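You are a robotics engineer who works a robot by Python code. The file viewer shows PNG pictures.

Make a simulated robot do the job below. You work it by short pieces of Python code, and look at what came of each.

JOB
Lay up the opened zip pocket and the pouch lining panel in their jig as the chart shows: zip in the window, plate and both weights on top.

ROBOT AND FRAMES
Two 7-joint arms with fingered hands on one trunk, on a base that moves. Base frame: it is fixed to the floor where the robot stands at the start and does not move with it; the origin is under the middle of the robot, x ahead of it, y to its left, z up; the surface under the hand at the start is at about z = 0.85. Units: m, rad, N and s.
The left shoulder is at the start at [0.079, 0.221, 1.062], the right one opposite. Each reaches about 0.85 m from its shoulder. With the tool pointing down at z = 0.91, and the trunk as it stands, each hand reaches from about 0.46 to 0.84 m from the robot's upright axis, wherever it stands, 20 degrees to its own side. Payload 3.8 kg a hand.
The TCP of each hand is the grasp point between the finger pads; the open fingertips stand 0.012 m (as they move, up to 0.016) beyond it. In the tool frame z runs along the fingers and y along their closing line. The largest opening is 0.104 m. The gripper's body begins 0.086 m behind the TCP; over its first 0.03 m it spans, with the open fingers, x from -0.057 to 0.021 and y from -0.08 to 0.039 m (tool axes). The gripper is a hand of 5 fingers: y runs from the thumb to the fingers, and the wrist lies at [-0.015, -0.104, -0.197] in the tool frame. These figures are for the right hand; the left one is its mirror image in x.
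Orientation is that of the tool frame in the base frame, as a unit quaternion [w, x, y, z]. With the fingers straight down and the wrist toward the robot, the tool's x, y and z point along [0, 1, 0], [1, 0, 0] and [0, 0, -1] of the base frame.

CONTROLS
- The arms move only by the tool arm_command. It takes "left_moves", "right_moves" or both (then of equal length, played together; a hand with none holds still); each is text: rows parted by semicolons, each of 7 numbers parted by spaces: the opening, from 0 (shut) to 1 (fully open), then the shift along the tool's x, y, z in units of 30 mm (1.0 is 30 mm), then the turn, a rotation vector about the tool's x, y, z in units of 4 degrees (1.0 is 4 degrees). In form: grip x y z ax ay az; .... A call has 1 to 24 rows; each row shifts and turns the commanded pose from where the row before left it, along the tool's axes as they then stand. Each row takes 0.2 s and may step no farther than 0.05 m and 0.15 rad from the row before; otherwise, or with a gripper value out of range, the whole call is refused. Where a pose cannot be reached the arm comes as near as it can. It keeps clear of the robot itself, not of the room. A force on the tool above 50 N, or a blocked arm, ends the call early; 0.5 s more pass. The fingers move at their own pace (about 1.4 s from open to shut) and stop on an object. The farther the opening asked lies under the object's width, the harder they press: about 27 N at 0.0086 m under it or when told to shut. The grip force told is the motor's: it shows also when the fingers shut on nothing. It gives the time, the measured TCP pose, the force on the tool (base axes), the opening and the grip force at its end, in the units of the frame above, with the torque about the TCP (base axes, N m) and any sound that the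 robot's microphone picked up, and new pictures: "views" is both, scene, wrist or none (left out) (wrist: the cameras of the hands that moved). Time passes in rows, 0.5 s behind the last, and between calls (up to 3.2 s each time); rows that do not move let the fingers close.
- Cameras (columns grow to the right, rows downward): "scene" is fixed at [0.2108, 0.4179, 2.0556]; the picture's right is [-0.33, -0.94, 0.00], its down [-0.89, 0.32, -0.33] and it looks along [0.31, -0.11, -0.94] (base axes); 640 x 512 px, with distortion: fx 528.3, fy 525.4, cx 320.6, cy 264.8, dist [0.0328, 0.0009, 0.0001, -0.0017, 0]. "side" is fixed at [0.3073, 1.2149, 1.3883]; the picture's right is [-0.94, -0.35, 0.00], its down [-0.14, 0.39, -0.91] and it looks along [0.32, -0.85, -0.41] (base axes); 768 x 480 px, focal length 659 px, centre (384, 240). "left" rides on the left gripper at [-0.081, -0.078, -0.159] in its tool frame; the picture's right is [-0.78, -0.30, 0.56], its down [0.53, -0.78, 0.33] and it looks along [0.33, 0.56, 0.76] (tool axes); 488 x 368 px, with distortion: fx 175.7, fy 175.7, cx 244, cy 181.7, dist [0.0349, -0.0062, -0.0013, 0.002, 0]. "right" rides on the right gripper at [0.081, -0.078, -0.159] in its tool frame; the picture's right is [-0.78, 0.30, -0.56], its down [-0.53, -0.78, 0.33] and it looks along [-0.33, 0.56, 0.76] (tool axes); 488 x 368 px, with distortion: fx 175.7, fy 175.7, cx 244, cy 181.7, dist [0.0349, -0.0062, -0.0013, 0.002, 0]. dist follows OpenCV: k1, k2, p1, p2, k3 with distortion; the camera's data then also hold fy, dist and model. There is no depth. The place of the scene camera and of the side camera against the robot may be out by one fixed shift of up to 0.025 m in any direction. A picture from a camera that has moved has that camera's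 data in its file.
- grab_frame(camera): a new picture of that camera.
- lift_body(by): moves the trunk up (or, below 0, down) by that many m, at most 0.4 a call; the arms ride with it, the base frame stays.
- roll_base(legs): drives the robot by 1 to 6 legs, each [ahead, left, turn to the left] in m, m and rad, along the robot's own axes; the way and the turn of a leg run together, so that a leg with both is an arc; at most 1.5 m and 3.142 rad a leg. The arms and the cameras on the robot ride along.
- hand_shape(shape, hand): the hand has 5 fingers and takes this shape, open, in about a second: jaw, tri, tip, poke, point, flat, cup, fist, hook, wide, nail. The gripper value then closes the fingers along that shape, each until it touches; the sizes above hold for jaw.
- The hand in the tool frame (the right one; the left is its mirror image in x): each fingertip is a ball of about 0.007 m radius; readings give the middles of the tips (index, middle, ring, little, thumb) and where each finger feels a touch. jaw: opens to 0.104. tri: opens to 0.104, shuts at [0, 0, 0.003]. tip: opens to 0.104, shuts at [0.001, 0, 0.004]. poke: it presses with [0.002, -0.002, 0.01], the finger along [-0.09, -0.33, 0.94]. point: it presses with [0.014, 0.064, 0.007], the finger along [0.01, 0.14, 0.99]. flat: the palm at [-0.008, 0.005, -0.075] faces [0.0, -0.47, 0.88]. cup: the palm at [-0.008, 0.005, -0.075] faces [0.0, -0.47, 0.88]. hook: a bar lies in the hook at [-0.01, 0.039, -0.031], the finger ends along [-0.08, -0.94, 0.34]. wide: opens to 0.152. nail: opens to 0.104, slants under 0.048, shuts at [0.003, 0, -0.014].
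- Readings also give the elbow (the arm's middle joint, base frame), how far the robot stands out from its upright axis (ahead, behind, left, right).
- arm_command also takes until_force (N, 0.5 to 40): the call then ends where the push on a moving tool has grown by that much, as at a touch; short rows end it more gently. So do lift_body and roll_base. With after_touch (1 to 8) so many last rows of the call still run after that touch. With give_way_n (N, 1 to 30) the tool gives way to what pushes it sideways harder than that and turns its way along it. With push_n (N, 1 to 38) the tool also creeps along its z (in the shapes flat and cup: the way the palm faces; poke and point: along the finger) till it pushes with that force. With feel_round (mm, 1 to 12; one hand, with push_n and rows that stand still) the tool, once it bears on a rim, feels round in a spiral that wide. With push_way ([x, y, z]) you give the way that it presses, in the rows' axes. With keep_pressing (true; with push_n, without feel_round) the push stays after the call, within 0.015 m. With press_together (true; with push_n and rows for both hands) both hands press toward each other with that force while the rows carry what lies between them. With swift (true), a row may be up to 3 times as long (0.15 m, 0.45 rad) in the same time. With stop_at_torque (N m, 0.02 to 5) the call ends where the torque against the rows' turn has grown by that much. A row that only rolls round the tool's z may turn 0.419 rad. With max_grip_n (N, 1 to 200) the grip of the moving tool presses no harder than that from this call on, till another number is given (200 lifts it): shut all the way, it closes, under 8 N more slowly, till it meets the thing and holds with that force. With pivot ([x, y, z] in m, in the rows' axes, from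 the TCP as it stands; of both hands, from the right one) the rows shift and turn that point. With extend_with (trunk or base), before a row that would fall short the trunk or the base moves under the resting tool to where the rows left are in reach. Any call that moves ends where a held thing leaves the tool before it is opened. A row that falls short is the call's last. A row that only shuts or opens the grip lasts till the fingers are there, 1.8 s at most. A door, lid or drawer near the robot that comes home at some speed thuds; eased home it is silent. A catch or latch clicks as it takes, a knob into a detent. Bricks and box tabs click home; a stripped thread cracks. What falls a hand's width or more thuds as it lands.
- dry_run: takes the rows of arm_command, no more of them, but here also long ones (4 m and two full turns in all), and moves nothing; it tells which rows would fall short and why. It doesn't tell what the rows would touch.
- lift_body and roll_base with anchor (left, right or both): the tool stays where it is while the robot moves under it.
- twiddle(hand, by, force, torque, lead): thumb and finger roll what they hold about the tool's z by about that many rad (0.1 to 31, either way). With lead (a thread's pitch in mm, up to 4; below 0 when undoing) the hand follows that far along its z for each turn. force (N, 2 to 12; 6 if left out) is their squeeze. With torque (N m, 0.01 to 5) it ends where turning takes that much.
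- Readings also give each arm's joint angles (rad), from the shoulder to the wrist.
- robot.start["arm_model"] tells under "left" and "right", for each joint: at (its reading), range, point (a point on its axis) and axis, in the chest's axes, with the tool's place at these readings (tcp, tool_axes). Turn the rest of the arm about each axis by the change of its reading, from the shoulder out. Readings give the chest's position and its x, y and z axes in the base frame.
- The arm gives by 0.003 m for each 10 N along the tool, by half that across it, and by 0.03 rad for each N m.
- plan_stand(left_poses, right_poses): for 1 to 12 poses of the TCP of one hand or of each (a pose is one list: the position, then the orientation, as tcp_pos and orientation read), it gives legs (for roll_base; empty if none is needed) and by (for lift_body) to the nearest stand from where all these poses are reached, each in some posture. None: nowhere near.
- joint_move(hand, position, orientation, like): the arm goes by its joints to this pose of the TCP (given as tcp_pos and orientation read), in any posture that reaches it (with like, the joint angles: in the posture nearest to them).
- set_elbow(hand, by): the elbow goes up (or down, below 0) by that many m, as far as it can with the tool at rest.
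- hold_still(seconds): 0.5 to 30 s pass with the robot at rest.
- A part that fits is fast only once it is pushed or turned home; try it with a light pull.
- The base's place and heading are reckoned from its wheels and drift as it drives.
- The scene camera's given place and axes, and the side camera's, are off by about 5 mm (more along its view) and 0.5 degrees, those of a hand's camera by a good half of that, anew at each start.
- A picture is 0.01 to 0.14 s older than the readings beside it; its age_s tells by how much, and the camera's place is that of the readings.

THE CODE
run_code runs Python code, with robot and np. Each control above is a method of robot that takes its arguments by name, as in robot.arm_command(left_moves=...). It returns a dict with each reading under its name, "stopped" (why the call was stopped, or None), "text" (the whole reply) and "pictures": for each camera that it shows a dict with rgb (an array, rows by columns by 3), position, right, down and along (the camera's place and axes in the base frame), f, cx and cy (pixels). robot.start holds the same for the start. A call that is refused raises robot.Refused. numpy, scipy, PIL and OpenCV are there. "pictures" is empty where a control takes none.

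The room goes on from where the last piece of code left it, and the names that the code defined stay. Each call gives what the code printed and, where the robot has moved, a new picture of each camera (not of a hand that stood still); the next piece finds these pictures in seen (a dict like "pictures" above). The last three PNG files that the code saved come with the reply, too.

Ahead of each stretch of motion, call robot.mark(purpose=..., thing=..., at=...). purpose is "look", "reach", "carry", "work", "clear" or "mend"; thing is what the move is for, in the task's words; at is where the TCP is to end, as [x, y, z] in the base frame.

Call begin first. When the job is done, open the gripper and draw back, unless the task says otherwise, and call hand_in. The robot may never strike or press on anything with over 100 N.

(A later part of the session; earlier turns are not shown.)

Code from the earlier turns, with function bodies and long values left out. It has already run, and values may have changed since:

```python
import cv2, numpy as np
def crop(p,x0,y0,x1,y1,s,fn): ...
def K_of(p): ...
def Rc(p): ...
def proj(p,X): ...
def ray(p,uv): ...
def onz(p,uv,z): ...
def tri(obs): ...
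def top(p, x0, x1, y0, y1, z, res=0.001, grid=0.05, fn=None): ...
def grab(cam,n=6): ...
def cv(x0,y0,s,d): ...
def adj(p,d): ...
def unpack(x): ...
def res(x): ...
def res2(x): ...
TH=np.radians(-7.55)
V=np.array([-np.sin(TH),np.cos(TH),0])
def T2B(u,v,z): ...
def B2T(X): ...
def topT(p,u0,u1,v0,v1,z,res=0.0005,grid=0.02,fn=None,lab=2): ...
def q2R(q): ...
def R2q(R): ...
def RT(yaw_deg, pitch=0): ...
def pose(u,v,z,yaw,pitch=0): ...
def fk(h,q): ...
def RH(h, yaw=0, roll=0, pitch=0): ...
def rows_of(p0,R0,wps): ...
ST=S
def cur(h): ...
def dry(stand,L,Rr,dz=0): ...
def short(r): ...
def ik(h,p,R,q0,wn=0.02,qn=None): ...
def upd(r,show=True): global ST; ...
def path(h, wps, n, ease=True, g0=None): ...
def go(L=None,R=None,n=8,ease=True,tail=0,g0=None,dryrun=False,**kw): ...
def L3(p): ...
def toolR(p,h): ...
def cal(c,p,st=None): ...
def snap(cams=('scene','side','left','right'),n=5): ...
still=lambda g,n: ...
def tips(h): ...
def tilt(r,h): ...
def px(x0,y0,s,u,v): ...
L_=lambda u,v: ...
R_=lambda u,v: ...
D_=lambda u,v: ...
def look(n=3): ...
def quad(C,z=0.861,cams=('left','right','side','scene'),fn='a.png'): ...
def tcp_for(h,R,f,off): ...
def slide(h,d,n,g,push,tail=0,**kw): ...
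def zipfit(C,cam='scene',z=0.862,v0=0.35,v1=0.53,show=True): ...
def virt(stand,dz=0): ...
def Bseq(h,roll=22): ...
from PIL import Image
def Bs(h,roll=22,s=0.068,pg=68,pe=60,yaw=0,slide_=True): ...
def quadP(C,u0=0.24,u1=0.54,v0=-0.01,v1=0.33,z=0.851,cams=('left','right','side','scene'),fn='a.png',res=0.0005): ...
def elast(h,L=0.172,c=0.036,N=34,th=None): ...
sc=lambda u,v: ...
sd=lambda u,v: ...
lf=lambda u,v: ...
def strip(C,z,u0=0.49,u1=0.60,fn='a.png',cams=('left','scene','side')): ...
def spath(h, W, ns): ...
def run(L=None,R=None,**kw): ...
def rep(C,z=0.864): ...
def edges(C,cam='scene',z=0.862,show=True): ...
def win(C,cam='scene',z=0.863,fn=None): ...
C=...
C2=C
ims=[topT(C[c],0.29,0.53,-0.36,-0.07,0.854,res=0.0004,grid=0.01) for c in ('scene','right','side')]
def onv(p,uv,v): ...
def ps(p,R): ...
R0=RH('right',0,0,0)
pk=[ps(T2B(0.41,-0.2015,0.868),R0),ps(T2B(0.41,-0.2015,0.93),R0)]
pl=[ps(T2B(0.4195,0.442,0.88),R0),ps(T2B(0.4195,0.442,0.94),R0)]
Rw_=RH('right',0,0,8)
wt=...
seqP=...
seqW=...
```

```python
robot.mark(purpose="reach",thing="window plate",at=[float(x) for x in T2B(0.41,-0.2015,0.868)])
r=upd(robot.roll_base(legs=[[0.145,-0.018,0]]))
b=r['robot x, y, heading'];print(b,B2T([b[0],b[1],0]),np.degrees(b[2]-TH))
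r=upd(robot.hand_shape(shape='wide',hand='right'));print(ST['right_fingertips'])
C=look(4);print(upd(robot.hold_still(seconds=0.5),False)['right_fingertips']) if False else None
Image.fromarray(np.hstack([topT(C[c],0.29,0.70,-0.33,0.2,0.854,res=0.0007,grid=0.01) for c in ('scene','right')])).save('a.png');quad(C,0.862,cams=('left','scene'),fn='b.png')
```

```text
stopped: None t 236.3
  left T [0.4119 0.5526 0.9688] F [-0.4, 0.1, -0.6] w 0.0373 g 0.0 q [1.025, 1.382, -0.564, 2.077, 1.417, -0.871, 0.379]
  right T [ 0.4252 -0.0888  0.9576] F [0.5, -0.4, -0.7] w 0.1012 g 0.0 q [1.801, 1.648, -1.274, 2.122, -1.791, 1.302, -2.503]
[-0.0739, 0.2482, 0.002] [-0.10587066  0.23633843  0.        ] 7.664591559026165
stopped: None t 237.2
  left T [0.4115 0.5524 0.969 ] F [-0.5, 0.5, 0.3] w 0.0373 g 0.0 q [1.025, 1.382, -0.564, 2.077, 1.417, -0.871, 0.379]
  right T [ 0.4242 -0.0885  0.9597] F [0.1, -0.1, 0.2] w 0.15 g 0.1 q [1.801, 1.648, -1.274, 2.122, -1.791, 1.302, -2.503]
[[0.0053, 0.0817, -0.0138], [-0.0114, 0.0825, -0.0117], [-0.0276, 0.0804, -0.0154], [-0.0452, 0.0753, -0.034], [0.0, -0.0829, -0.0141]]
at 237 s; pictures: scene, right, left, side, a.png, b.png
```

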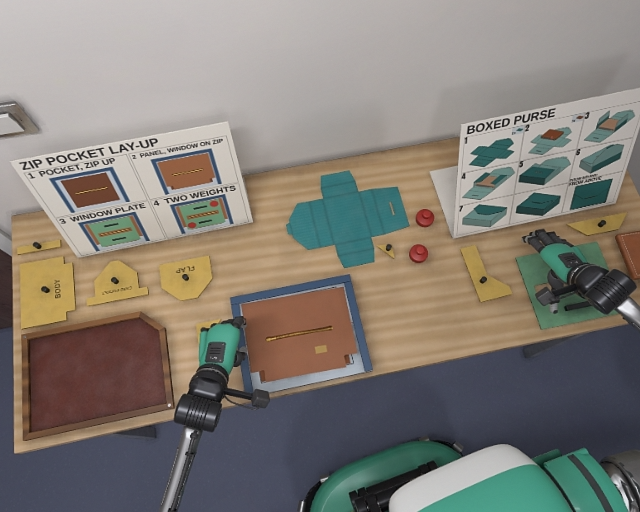

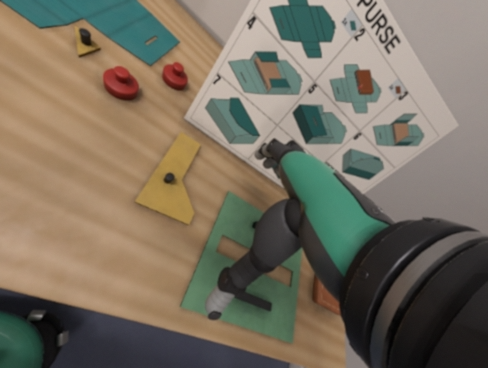

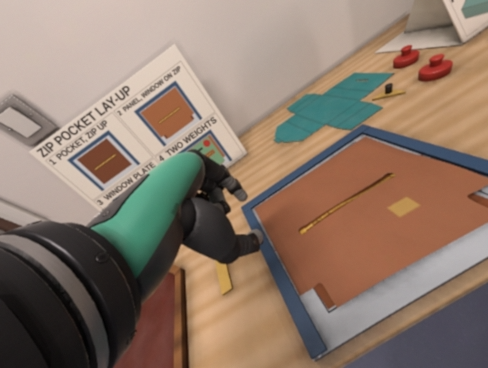

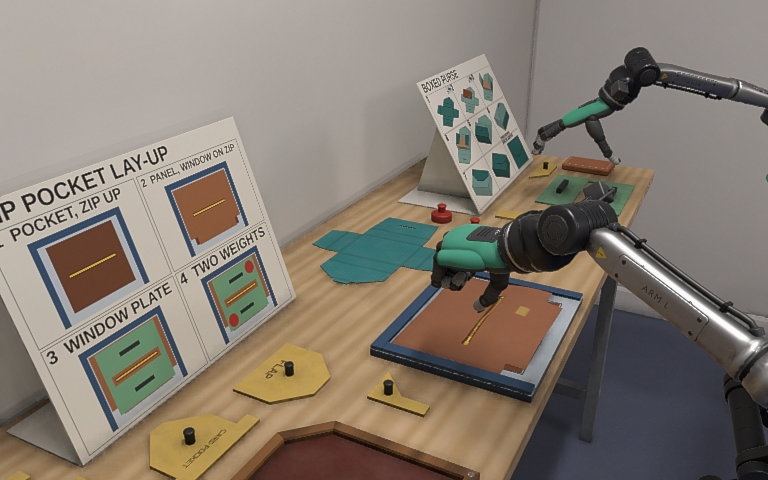

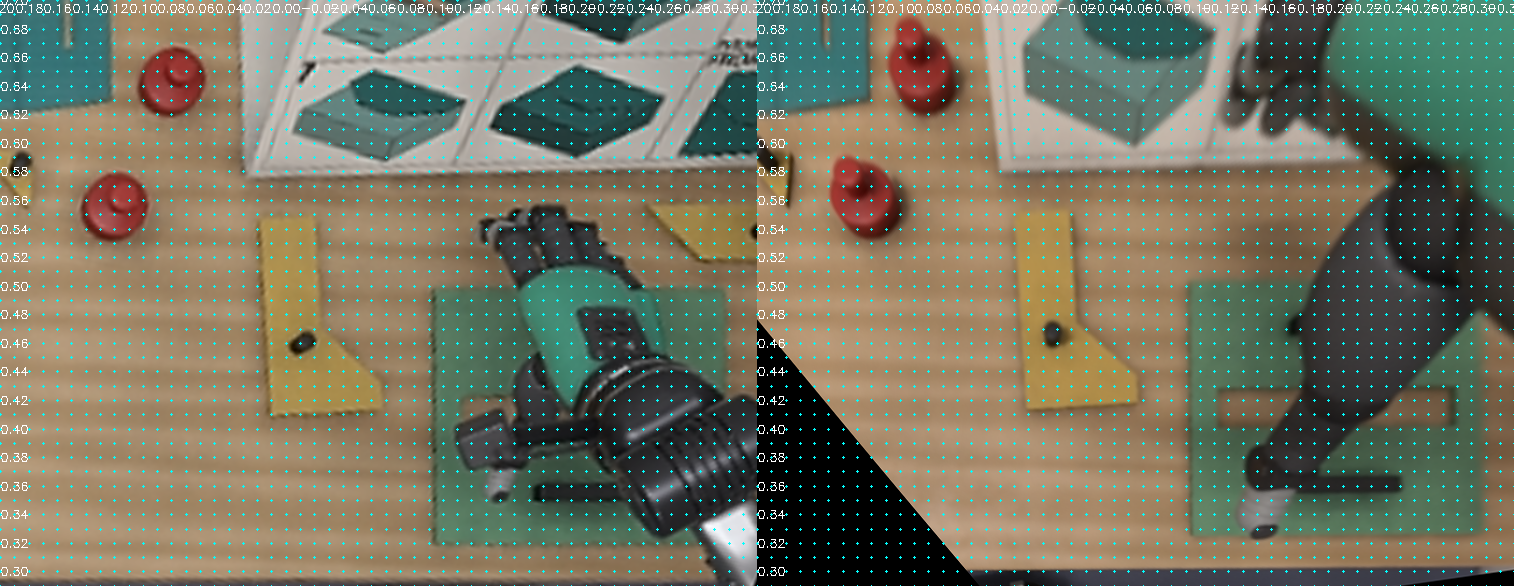

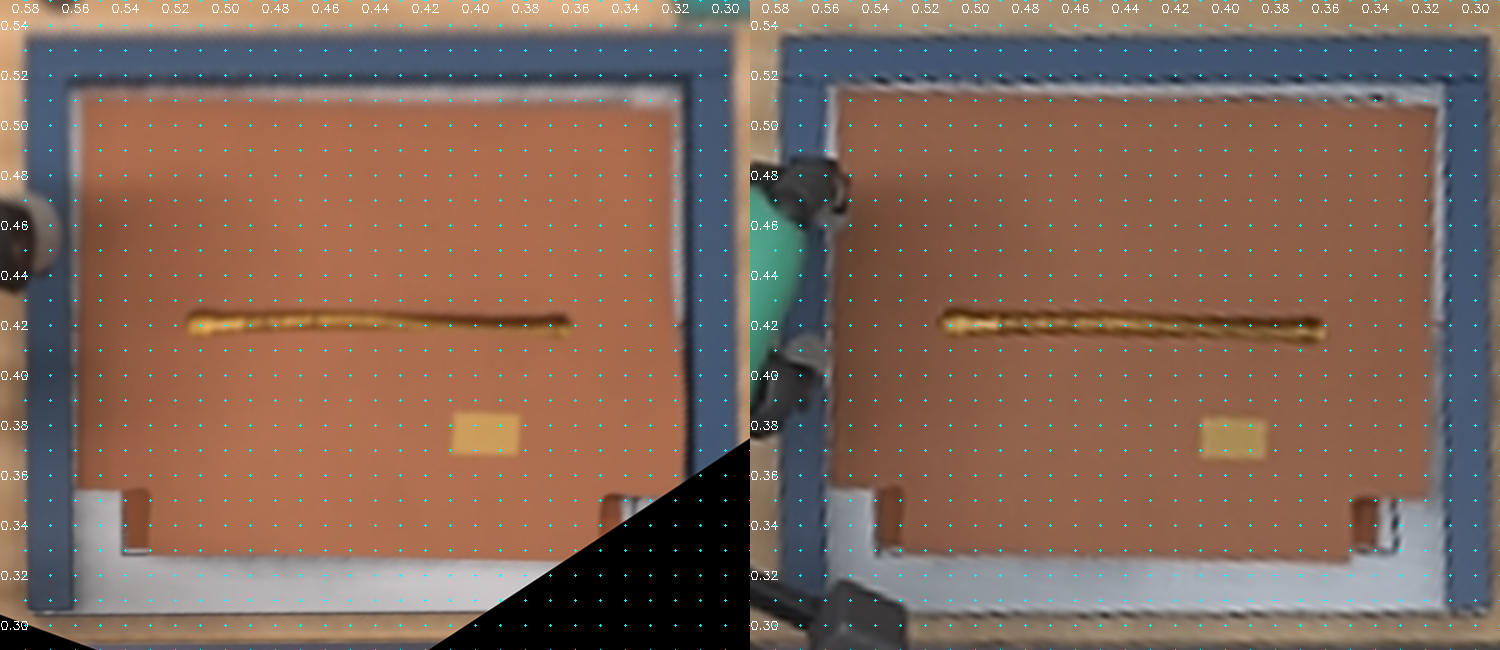

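```python
Image.fromarray(topT(C['right'],0.30,0.53,-0.33,-0.08,0.854,res=0.00025,grid=0.01)).save('b.png')
pP=T2B(0.414,-0.1995,0.862)
Rw=[(T2B(0.418,-0.17,0.935),R0,0.92),(pP+[0,0,0.028],R0,0.88)]
Lw=[(T2B(0.36,0.73,0.985),RH('left',20,5,12),0.35)]
robot.mark(purpose="reach",thing="window plate",at=[float(x) for x in pP])
r=run(L=path('left',Lw,9),R=path('right',Rw,9,g0=1.0))
if r:
    print(ST['right_fingertips'],tips('right'));C=look(3)
    Image.fromarray(np.hstack([topT(C[c],0.30,0.53,-0.33,-0.08,0.854,res=0.00035,grid=0.01) for c in ('right','scene')])).save('a.png');crop(C['side'],520,100,660,225,10,'c.png')
```

```text
stopped: None t 239.5
  left T [0.3595 0.7309 0.9852] F [-0.2, -0.3, 0.0] w 0.0373 g 0.0 q [0.969, 1.625, -0.518, 1.653, 2.084, -1.044, -0.489]
  right T [ 0.4149 -0.2003  0.8863] F [0.0, 1.3, -0.4] w 0.1339 g 0.1 q [1.738, 1.869, -1.466, 1.984, -1.721, 0.972, -2.831]
[[0.0064, 0.0694, -0.0045], [-0.0102, 0.0731, -0.0058], [-0.0264, 0.0739, -0.0086], [-0.0444, 0.0711, -0.0304], [-0.0001, -0.0677, -0.0028]] [[ 0.4843 -0.1941  0.891 ]
 [ 0.488  -0.2107  0.8923]
 [ 0.4887 -0.2269  0.8951]
 [ 0.4858 -0.2449  0.9169]
 [ 0.3472 -0.2002  0.8889]]
at 239 s; pictures: scene, right, left, side, b.png, a.png, c.png
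```

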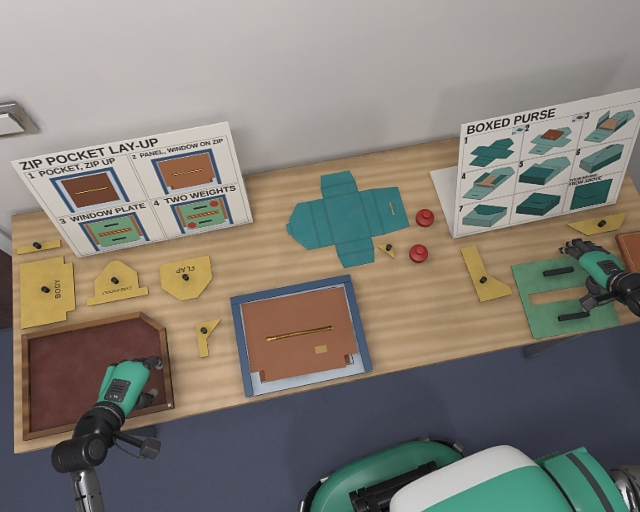

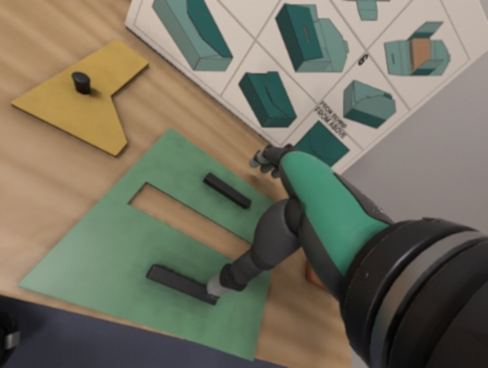

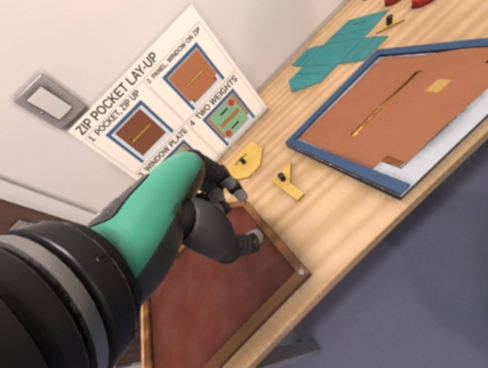

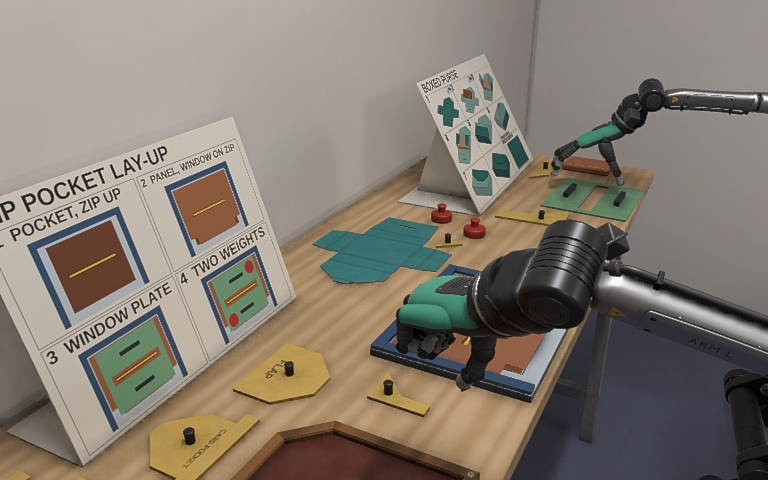

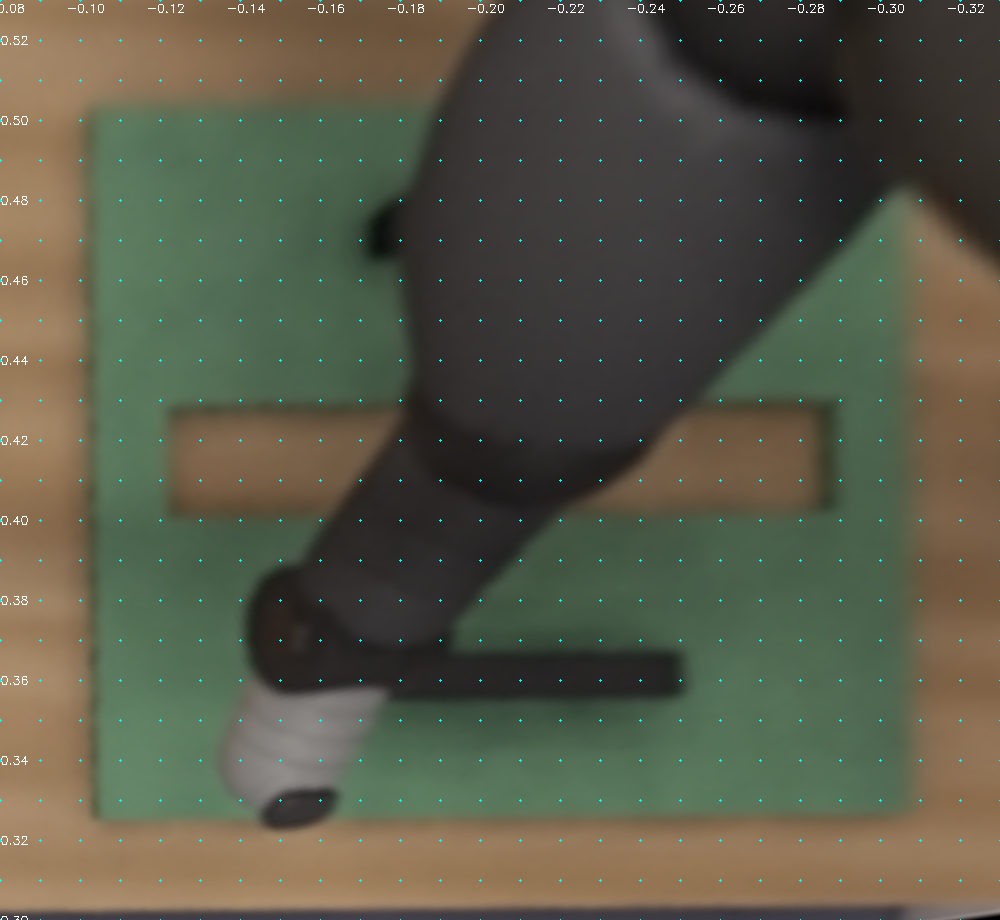

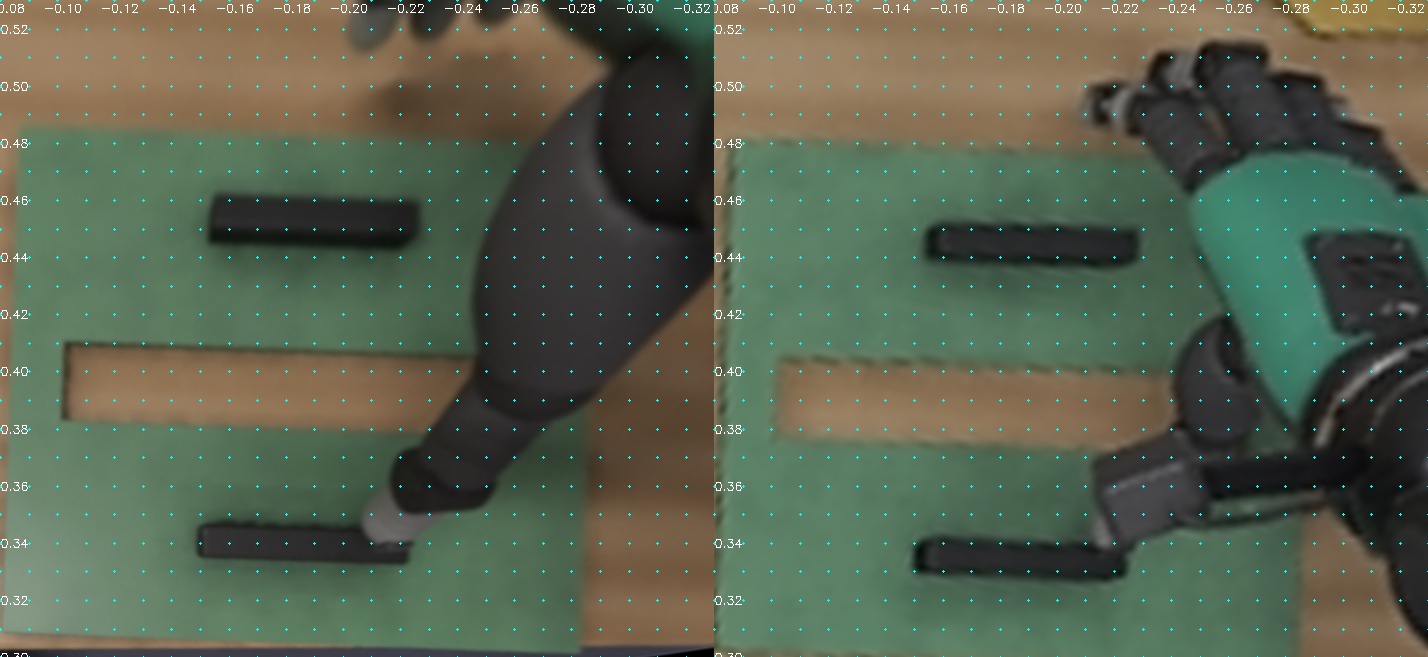

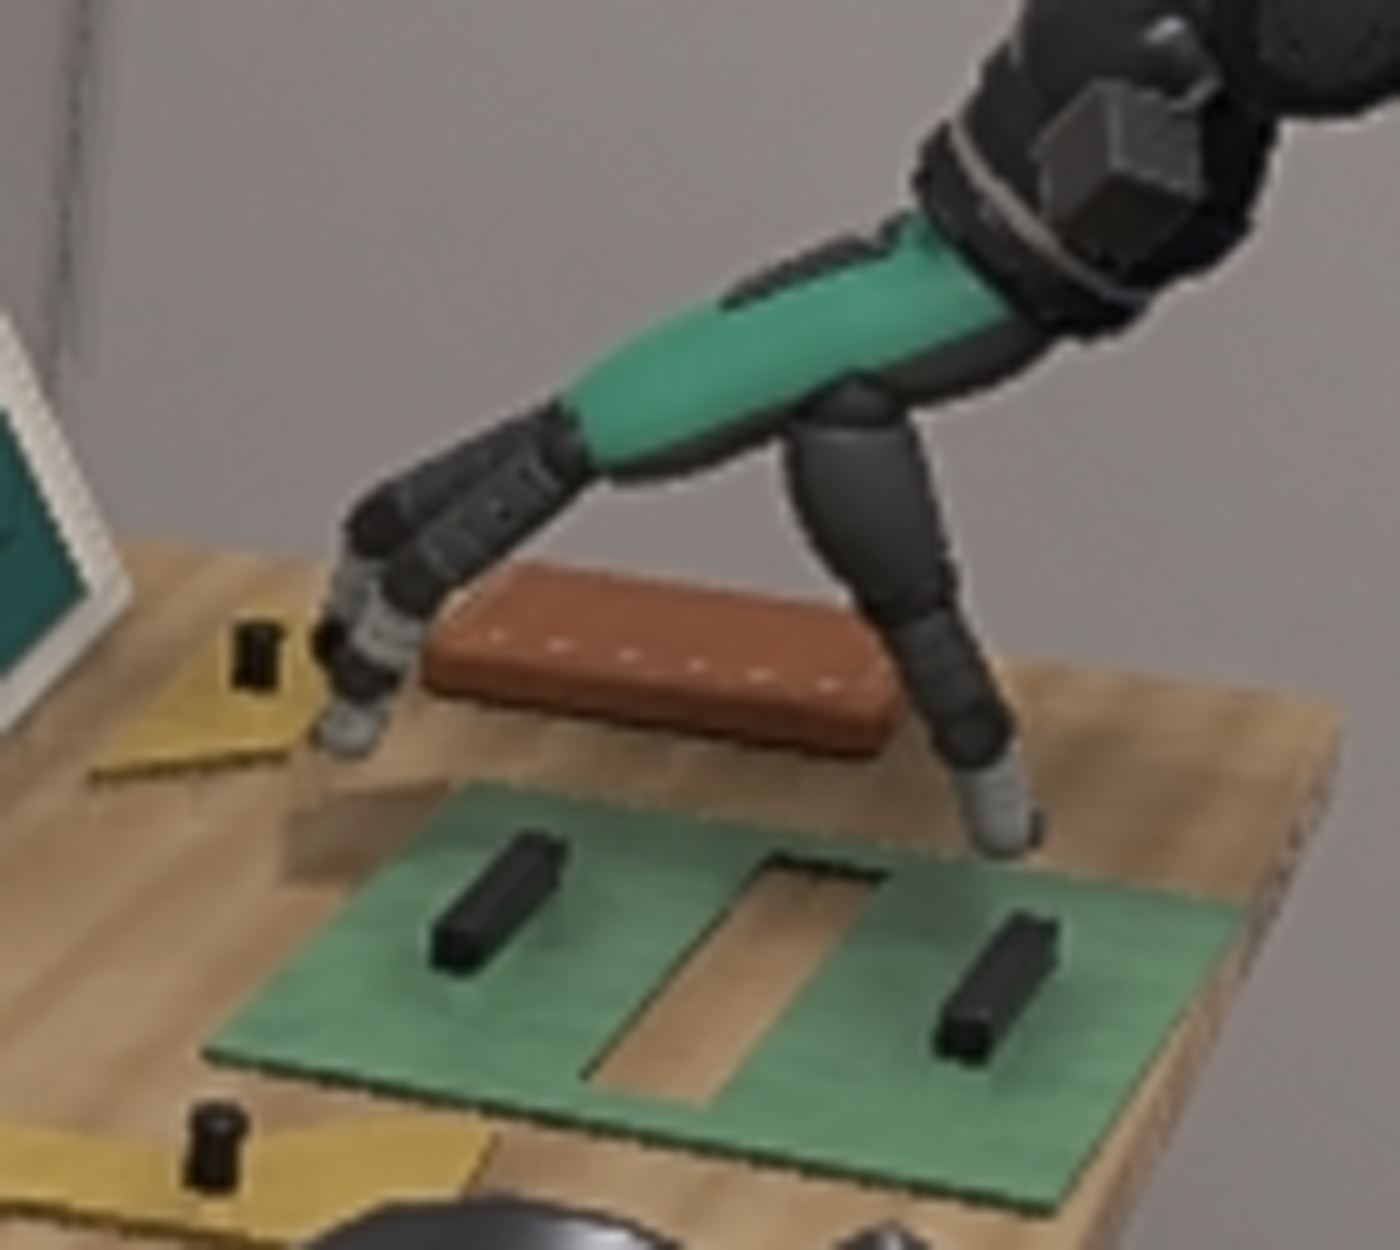

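```python
print(ST['text'])
C=look(4)
a=C2['scene']['rgb'].astype(float);b=C['scene']['rgb'].astype(float)
Image.fromarray(np.clip(np.abs(a-b)*3,0,255).astype(np.uint8)).resize((1280,1024)).save('c.png')
Image.fromarray(topT(C['right'],0.28,0.51,-0.31,-0.06,0.854,res=0.00025,grid=0.01)).save('a.png')
Image.fromarray(topT(C['right'],0.28,0.51,-0.31,-0.06,0.866,res=0.00025,grid=0.01)).save('b.png')
```

```text
clock: 239.5
left_tcp_pos: [0.4524, 0.6773, 0.9852]
left_orientation: [0.111, 0.852, 0.511, 0.015]
left_force: [-0.2, -0.3, 0.0]
left_ft_torque: [0.02, -0.02, 0.04]
left_gripper_width: 0.0373
left_grasp_force: 0.0
left_shape: tip
left_fingertips: [[-0.0003, 0.0245, 0.0042], [0.0086, -0.0045, -0.0468], [0.0253, -0.0072, -0.0557], [0.0366, -0.0079, -0.0628], [-0.0002, -0.0254, 0.0032]]
left_joint angles: [0.969, 1.625, -0.518, 1.653, 2.084, -1.044, -0.489]
left_elbow: [0.0205, 0.7571, 1.0841]
right_tcp_pos: [0.385, -0.2531, 0.8863]
right_orientation: [0.001, 0.753, 0.658, 0.001]
right_force: [0.0, 1.3, -0.4]
right_ft_torque: [0.03, -0.01, -0.03]
right_gripper_width: 0.1339
right_grasp_force: 0.1
right_shape: wide
right_fingertips: [[0.0064, 0.0694, -0.0045], [-0.0102, 0.0731, -0.0058], [-0.0264, 0.0739, -0.0086], [-0.0444, 0.0711, -0.0304], [-0.0001, -0.0677, -0.0028]]
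right_joint angles: [1.738, 1.869, -1.466, 1.984, -1.721, 0.972, -2.831]
right_elbow: [-0.0506, -0.2652, 1.073]
left joints allow a turn about the tool's z of: [1.222, -1.92]
right joints allow a turn about the tool's z of: [5.934, 0.0]
trunk travel left (down, up): [-0.153, 0.303]
robot x, y, heading: [-0.0742, 0.2482, 0.002]
stands out: [0.571, 0.353, 0.579, 0.565]
chest position: [-0.0342, 0.2436, 1.0765]
chest axes: [[0.9718, 0.0056, -0.2359], [-0.0057, 1.0, 0.0], [0.2359, 0.0013, 0.9718]]
at 239 s; pictures: c.png, a.png, b.png
```

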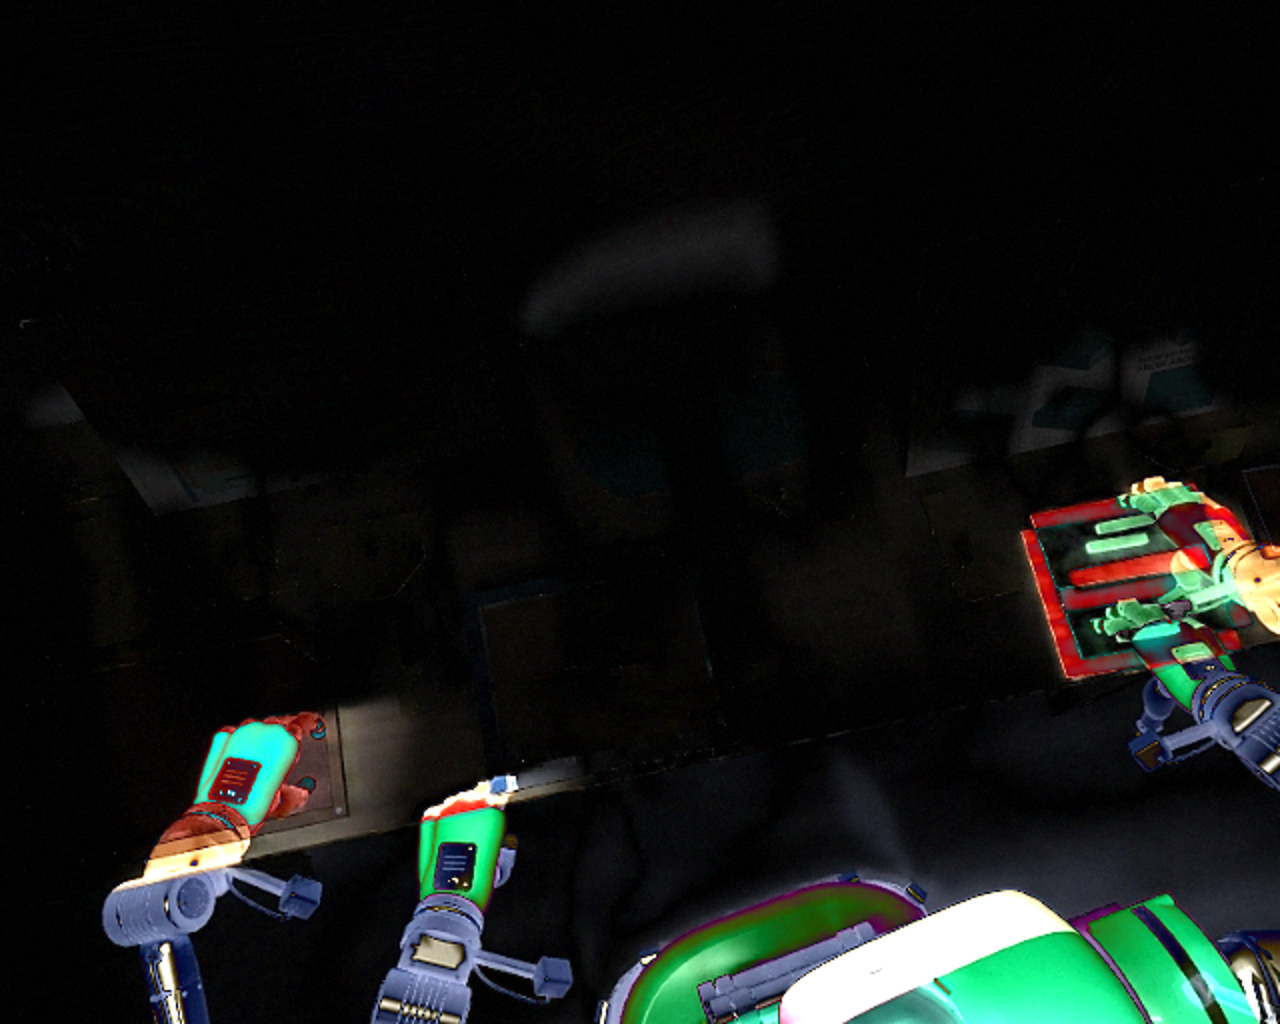

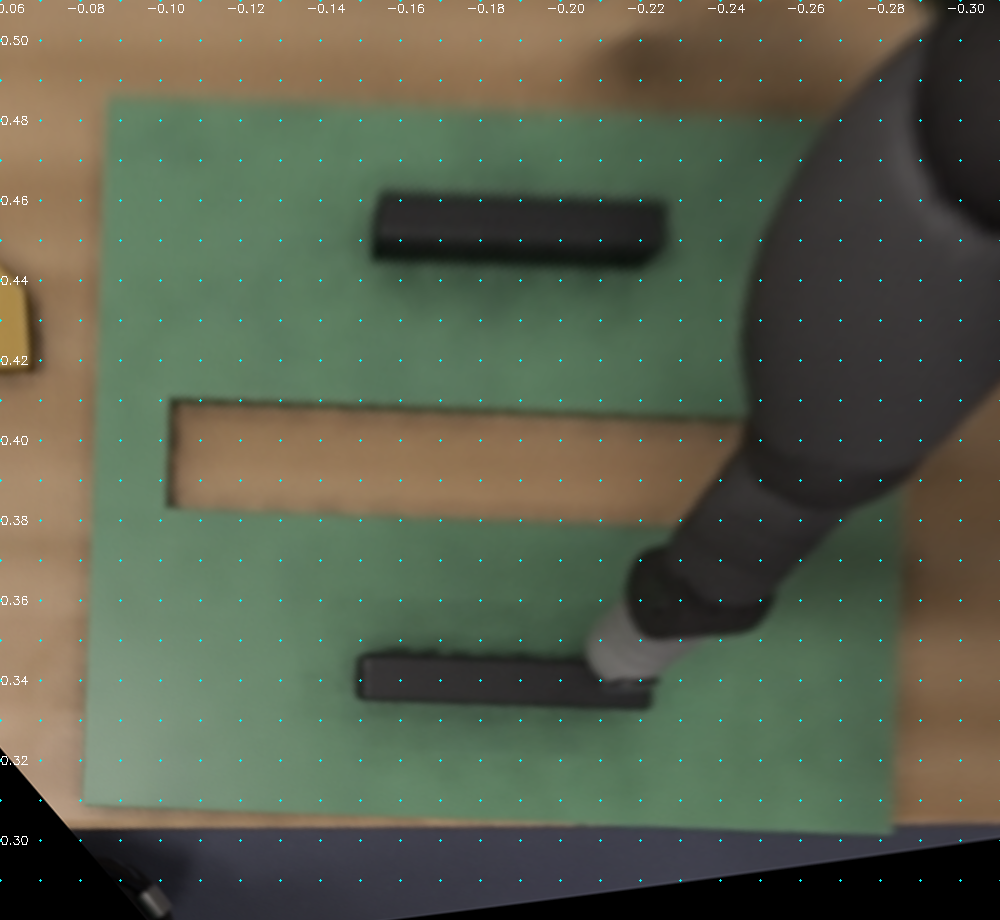

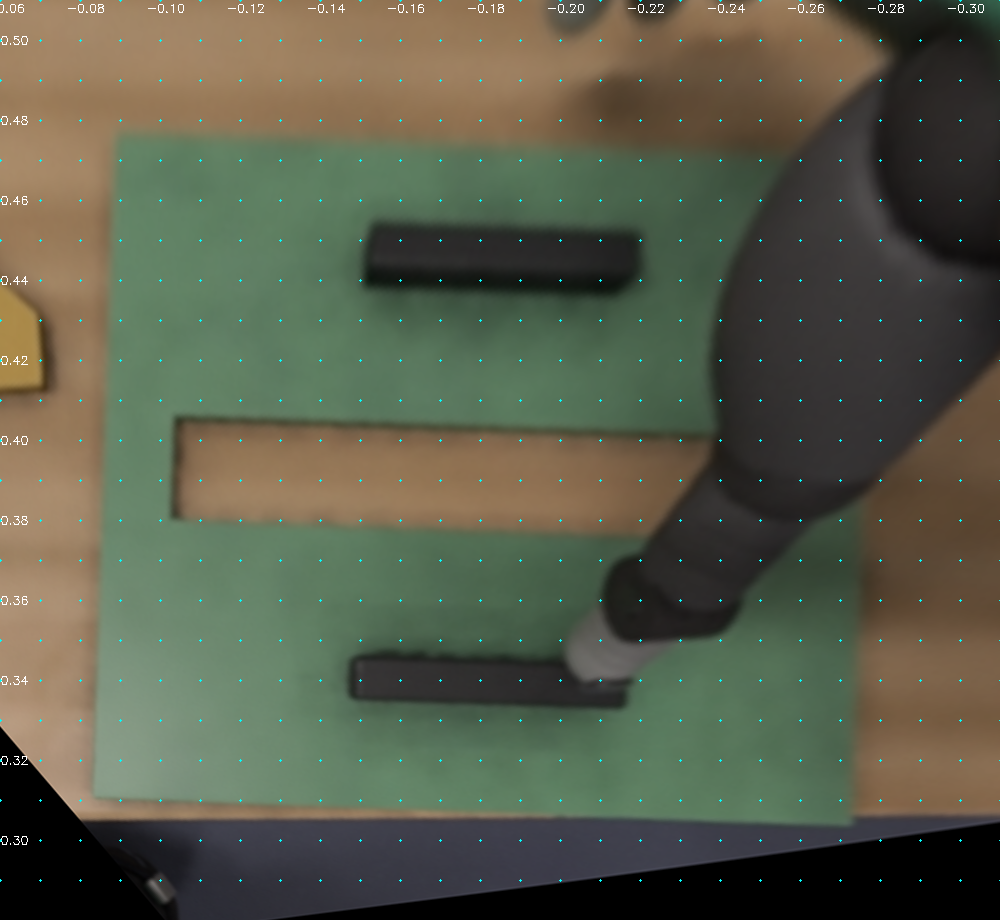

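```python
RP=RH('right',-2.1,0,0);pP=T2B(0.3940,-0.1803,0.861)
robot.mark(purpose="reach",thing="window plate",at=[float(x) for x in pP])
W=[(pP+T2B(0.002,-0.002,0.02),RP,0.97),(pP+[0,0,0.006],RP,0.97),(pP,RP,0.96)]
r=run(R=spath('right',W,[4,2,2]))
if r:
    print(ST['right_fingertips'],tips('right'));C=look(3)
    Image.fromarray(topT(C['right'],0.28,0.51,-0.31,-0.06,0.854,res=0.00025,grid=0.01)).save('a.png');crop(C['side'],530,120,660,235,10,'c.png');crop(C['right'],130,120,330,350,5,'b.png')
```

```text
stopped: None t 241.5
  left T [0.3599 0.7302 0.9866] F [0.4, -0.5, 0.2] w 0.0373 g 0.1 q [0.97, 1.621, -0.515, 1.653, 2.077, -1.047, -0.483]
  right T [ 0.3932 -0.1792  0.8627] F [0.9, 0.3, -0.1] w 0.146 g 0.1 q [1.689, 1.925, -1.496, 2.114, -1.822, 0.923, -2.686]
[[0.0063, 0.0788, -0.0126], [-0.0105, 0.0801, -0.01], [-0.0289, 0.0805, -0.0144], [-0.0446, 0.0755, -0.0355], [0.0003, -0.0809, -0.0113]] [[ 0.4722 -0.1756  0.8749]
 [ 0.4729 -0.1924  0.8723]
 [ 0.4727 -0.2108  0.8767]
 [ 0.4673 -0.2263  0.8978]
 [ 0.3124 -0.1761  0.8745]]
at 242 s; pictures: scene, right, side, a.png, c.png, b.png
```

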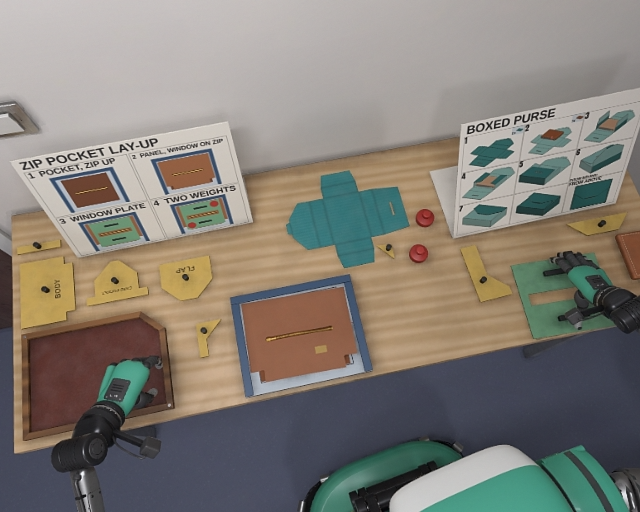

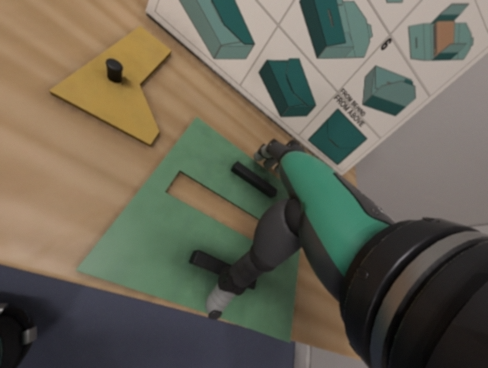

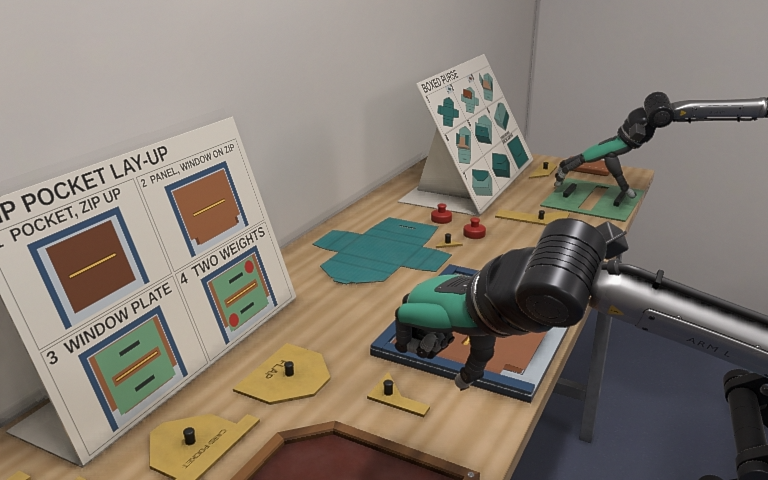

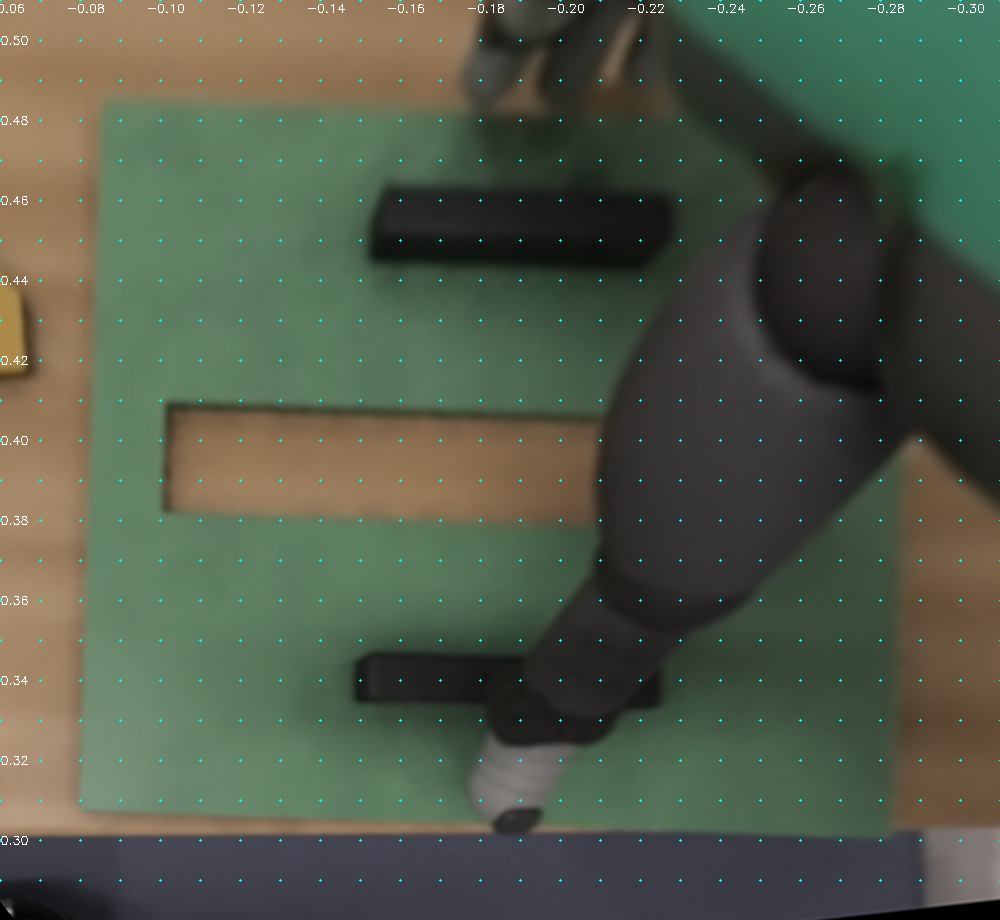

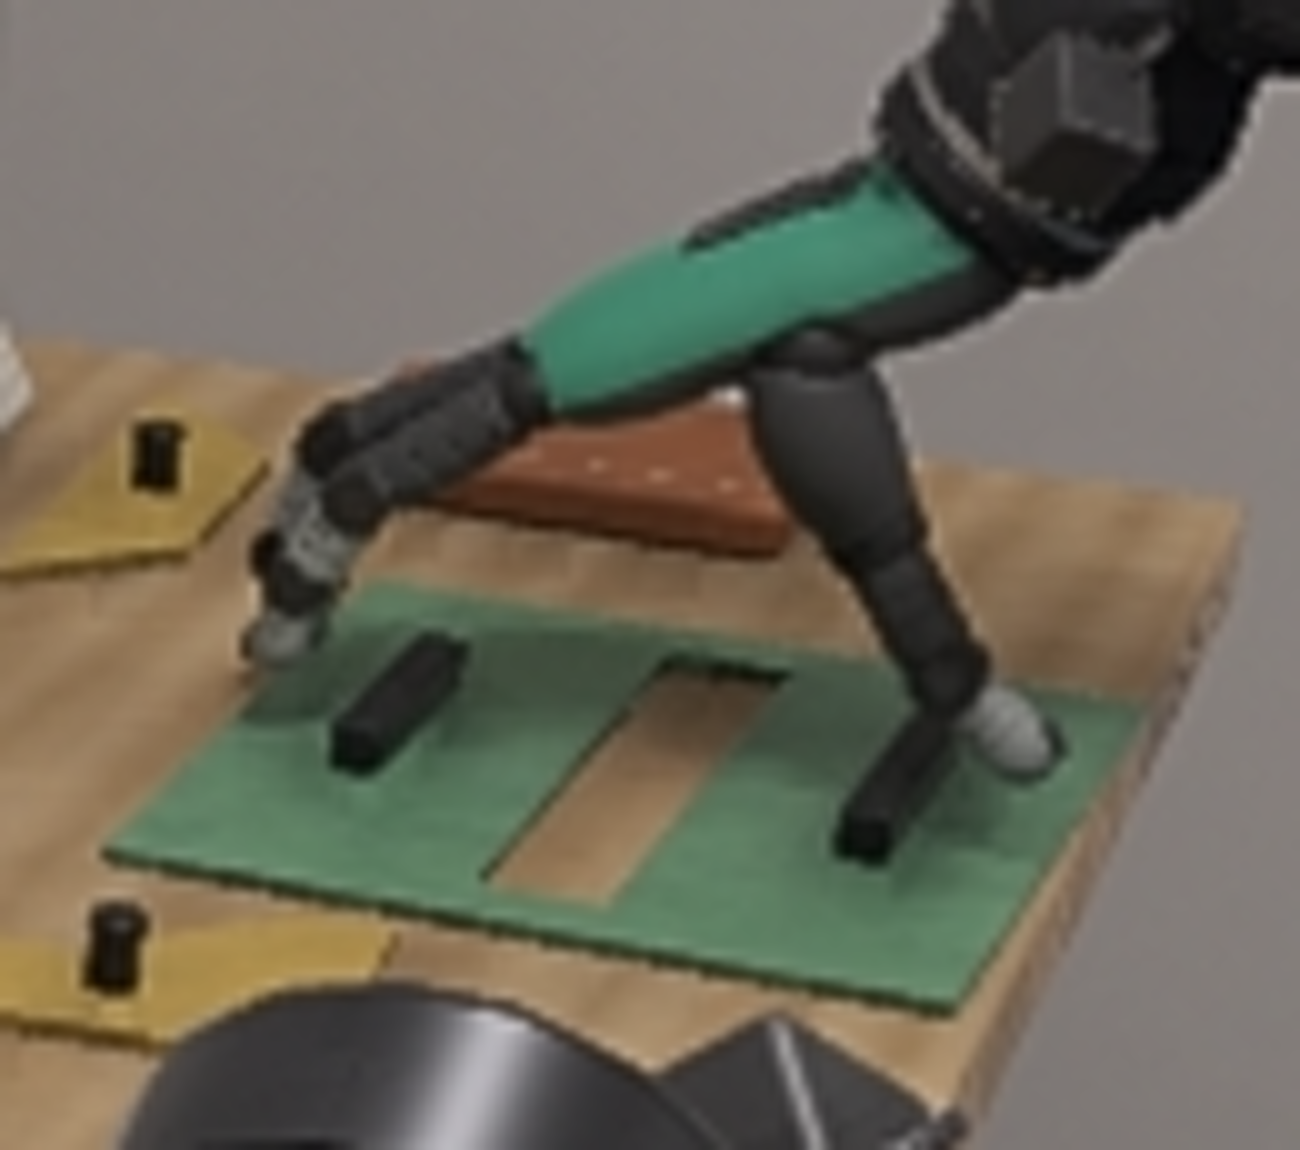

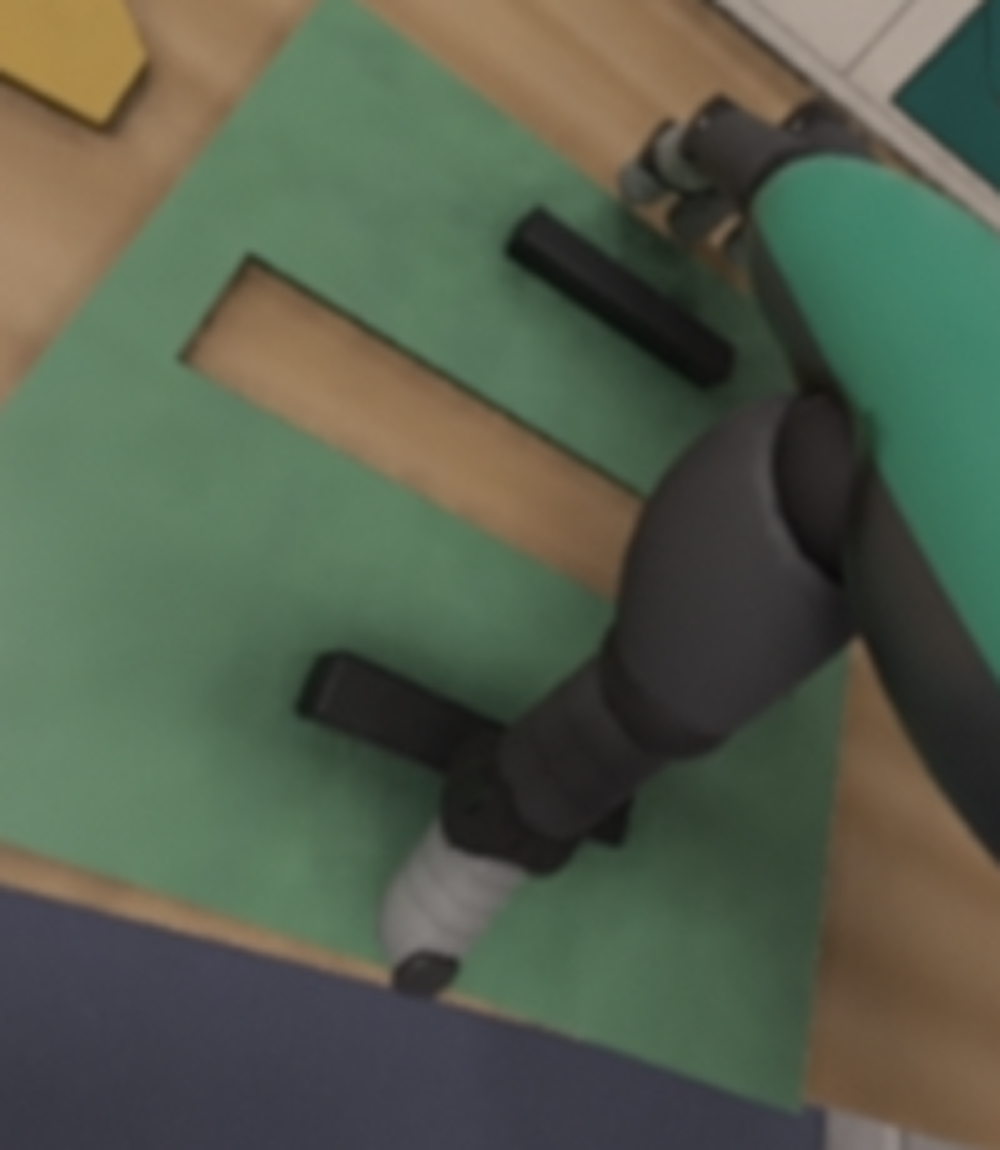

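```python
r=upd(robot.arm_command(right_moves='0.93 0 0 0.085 0 0 0; 0.0 0 0 0 0 0 0; 0.0 0 0 0 0 0 0',max_grip_n=20))
print(ST['right_fingertips'],tips('right'),ST['right_ft_torque']);print([l for l in r['text'].split('\n') if 'touch' in l or 'feel' in l]);C=look(2)
Image.fromarray(topT(C['right'],0.28,0.51,-0.31,-0.06,0.854,res=0.00025,grid=0.01)).save('a.png');crop(C['side'],530,120,660,235,10,'c.png');crop(C['right'],130,120,330,350,5,'b.png')
```

```text
stopped: None t 243.9
  left T [0.3604 0.7298 0.987 ] F [-0.2, 0.4, 0.1] w 0.0373 g 0.0 q [0.97, 1.621, -0.515, 1.653, 2.077, -1.045, -0.485]
  right T [ 0.3922 -0.1783  0.8641] F [-0.5, 0.3, 5.2] w 0.115 g 20.2 q [1.688, 1.923, -1.494, 2.11, -1.815, 0.925, -2.69]
[[0.0063, 0.0641, -0.0009], [-0.0105, 0.0636, 0.0025], [-0.0278, 0.0645, -0.0034], [-0.0426, 0.0573, -0.019], [0.0009, -0.0668, -0.0017]] [[ 0.4565 -0.1741  0.8646]
 [ 0.4554 -0.1909  0.8612]
 [ 0.4558 -0.2082  0.8671]
 [ 0.4482 -0.2228  0.8827]
 [ 0.3255 -0.1753  0.8662]] [0.03, 0.21, 0.03]
['right_touch: [[0.0057, 0.0598, -0.0034], [-0.0105, 0.0603, 0.0027], [-0.0283, 0.0597, -0.0029], -, [0.0003, -0.0626, -0.0027]]']
at 244 s; pictures: scene, right, side, a.png, c.png, b.png
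```

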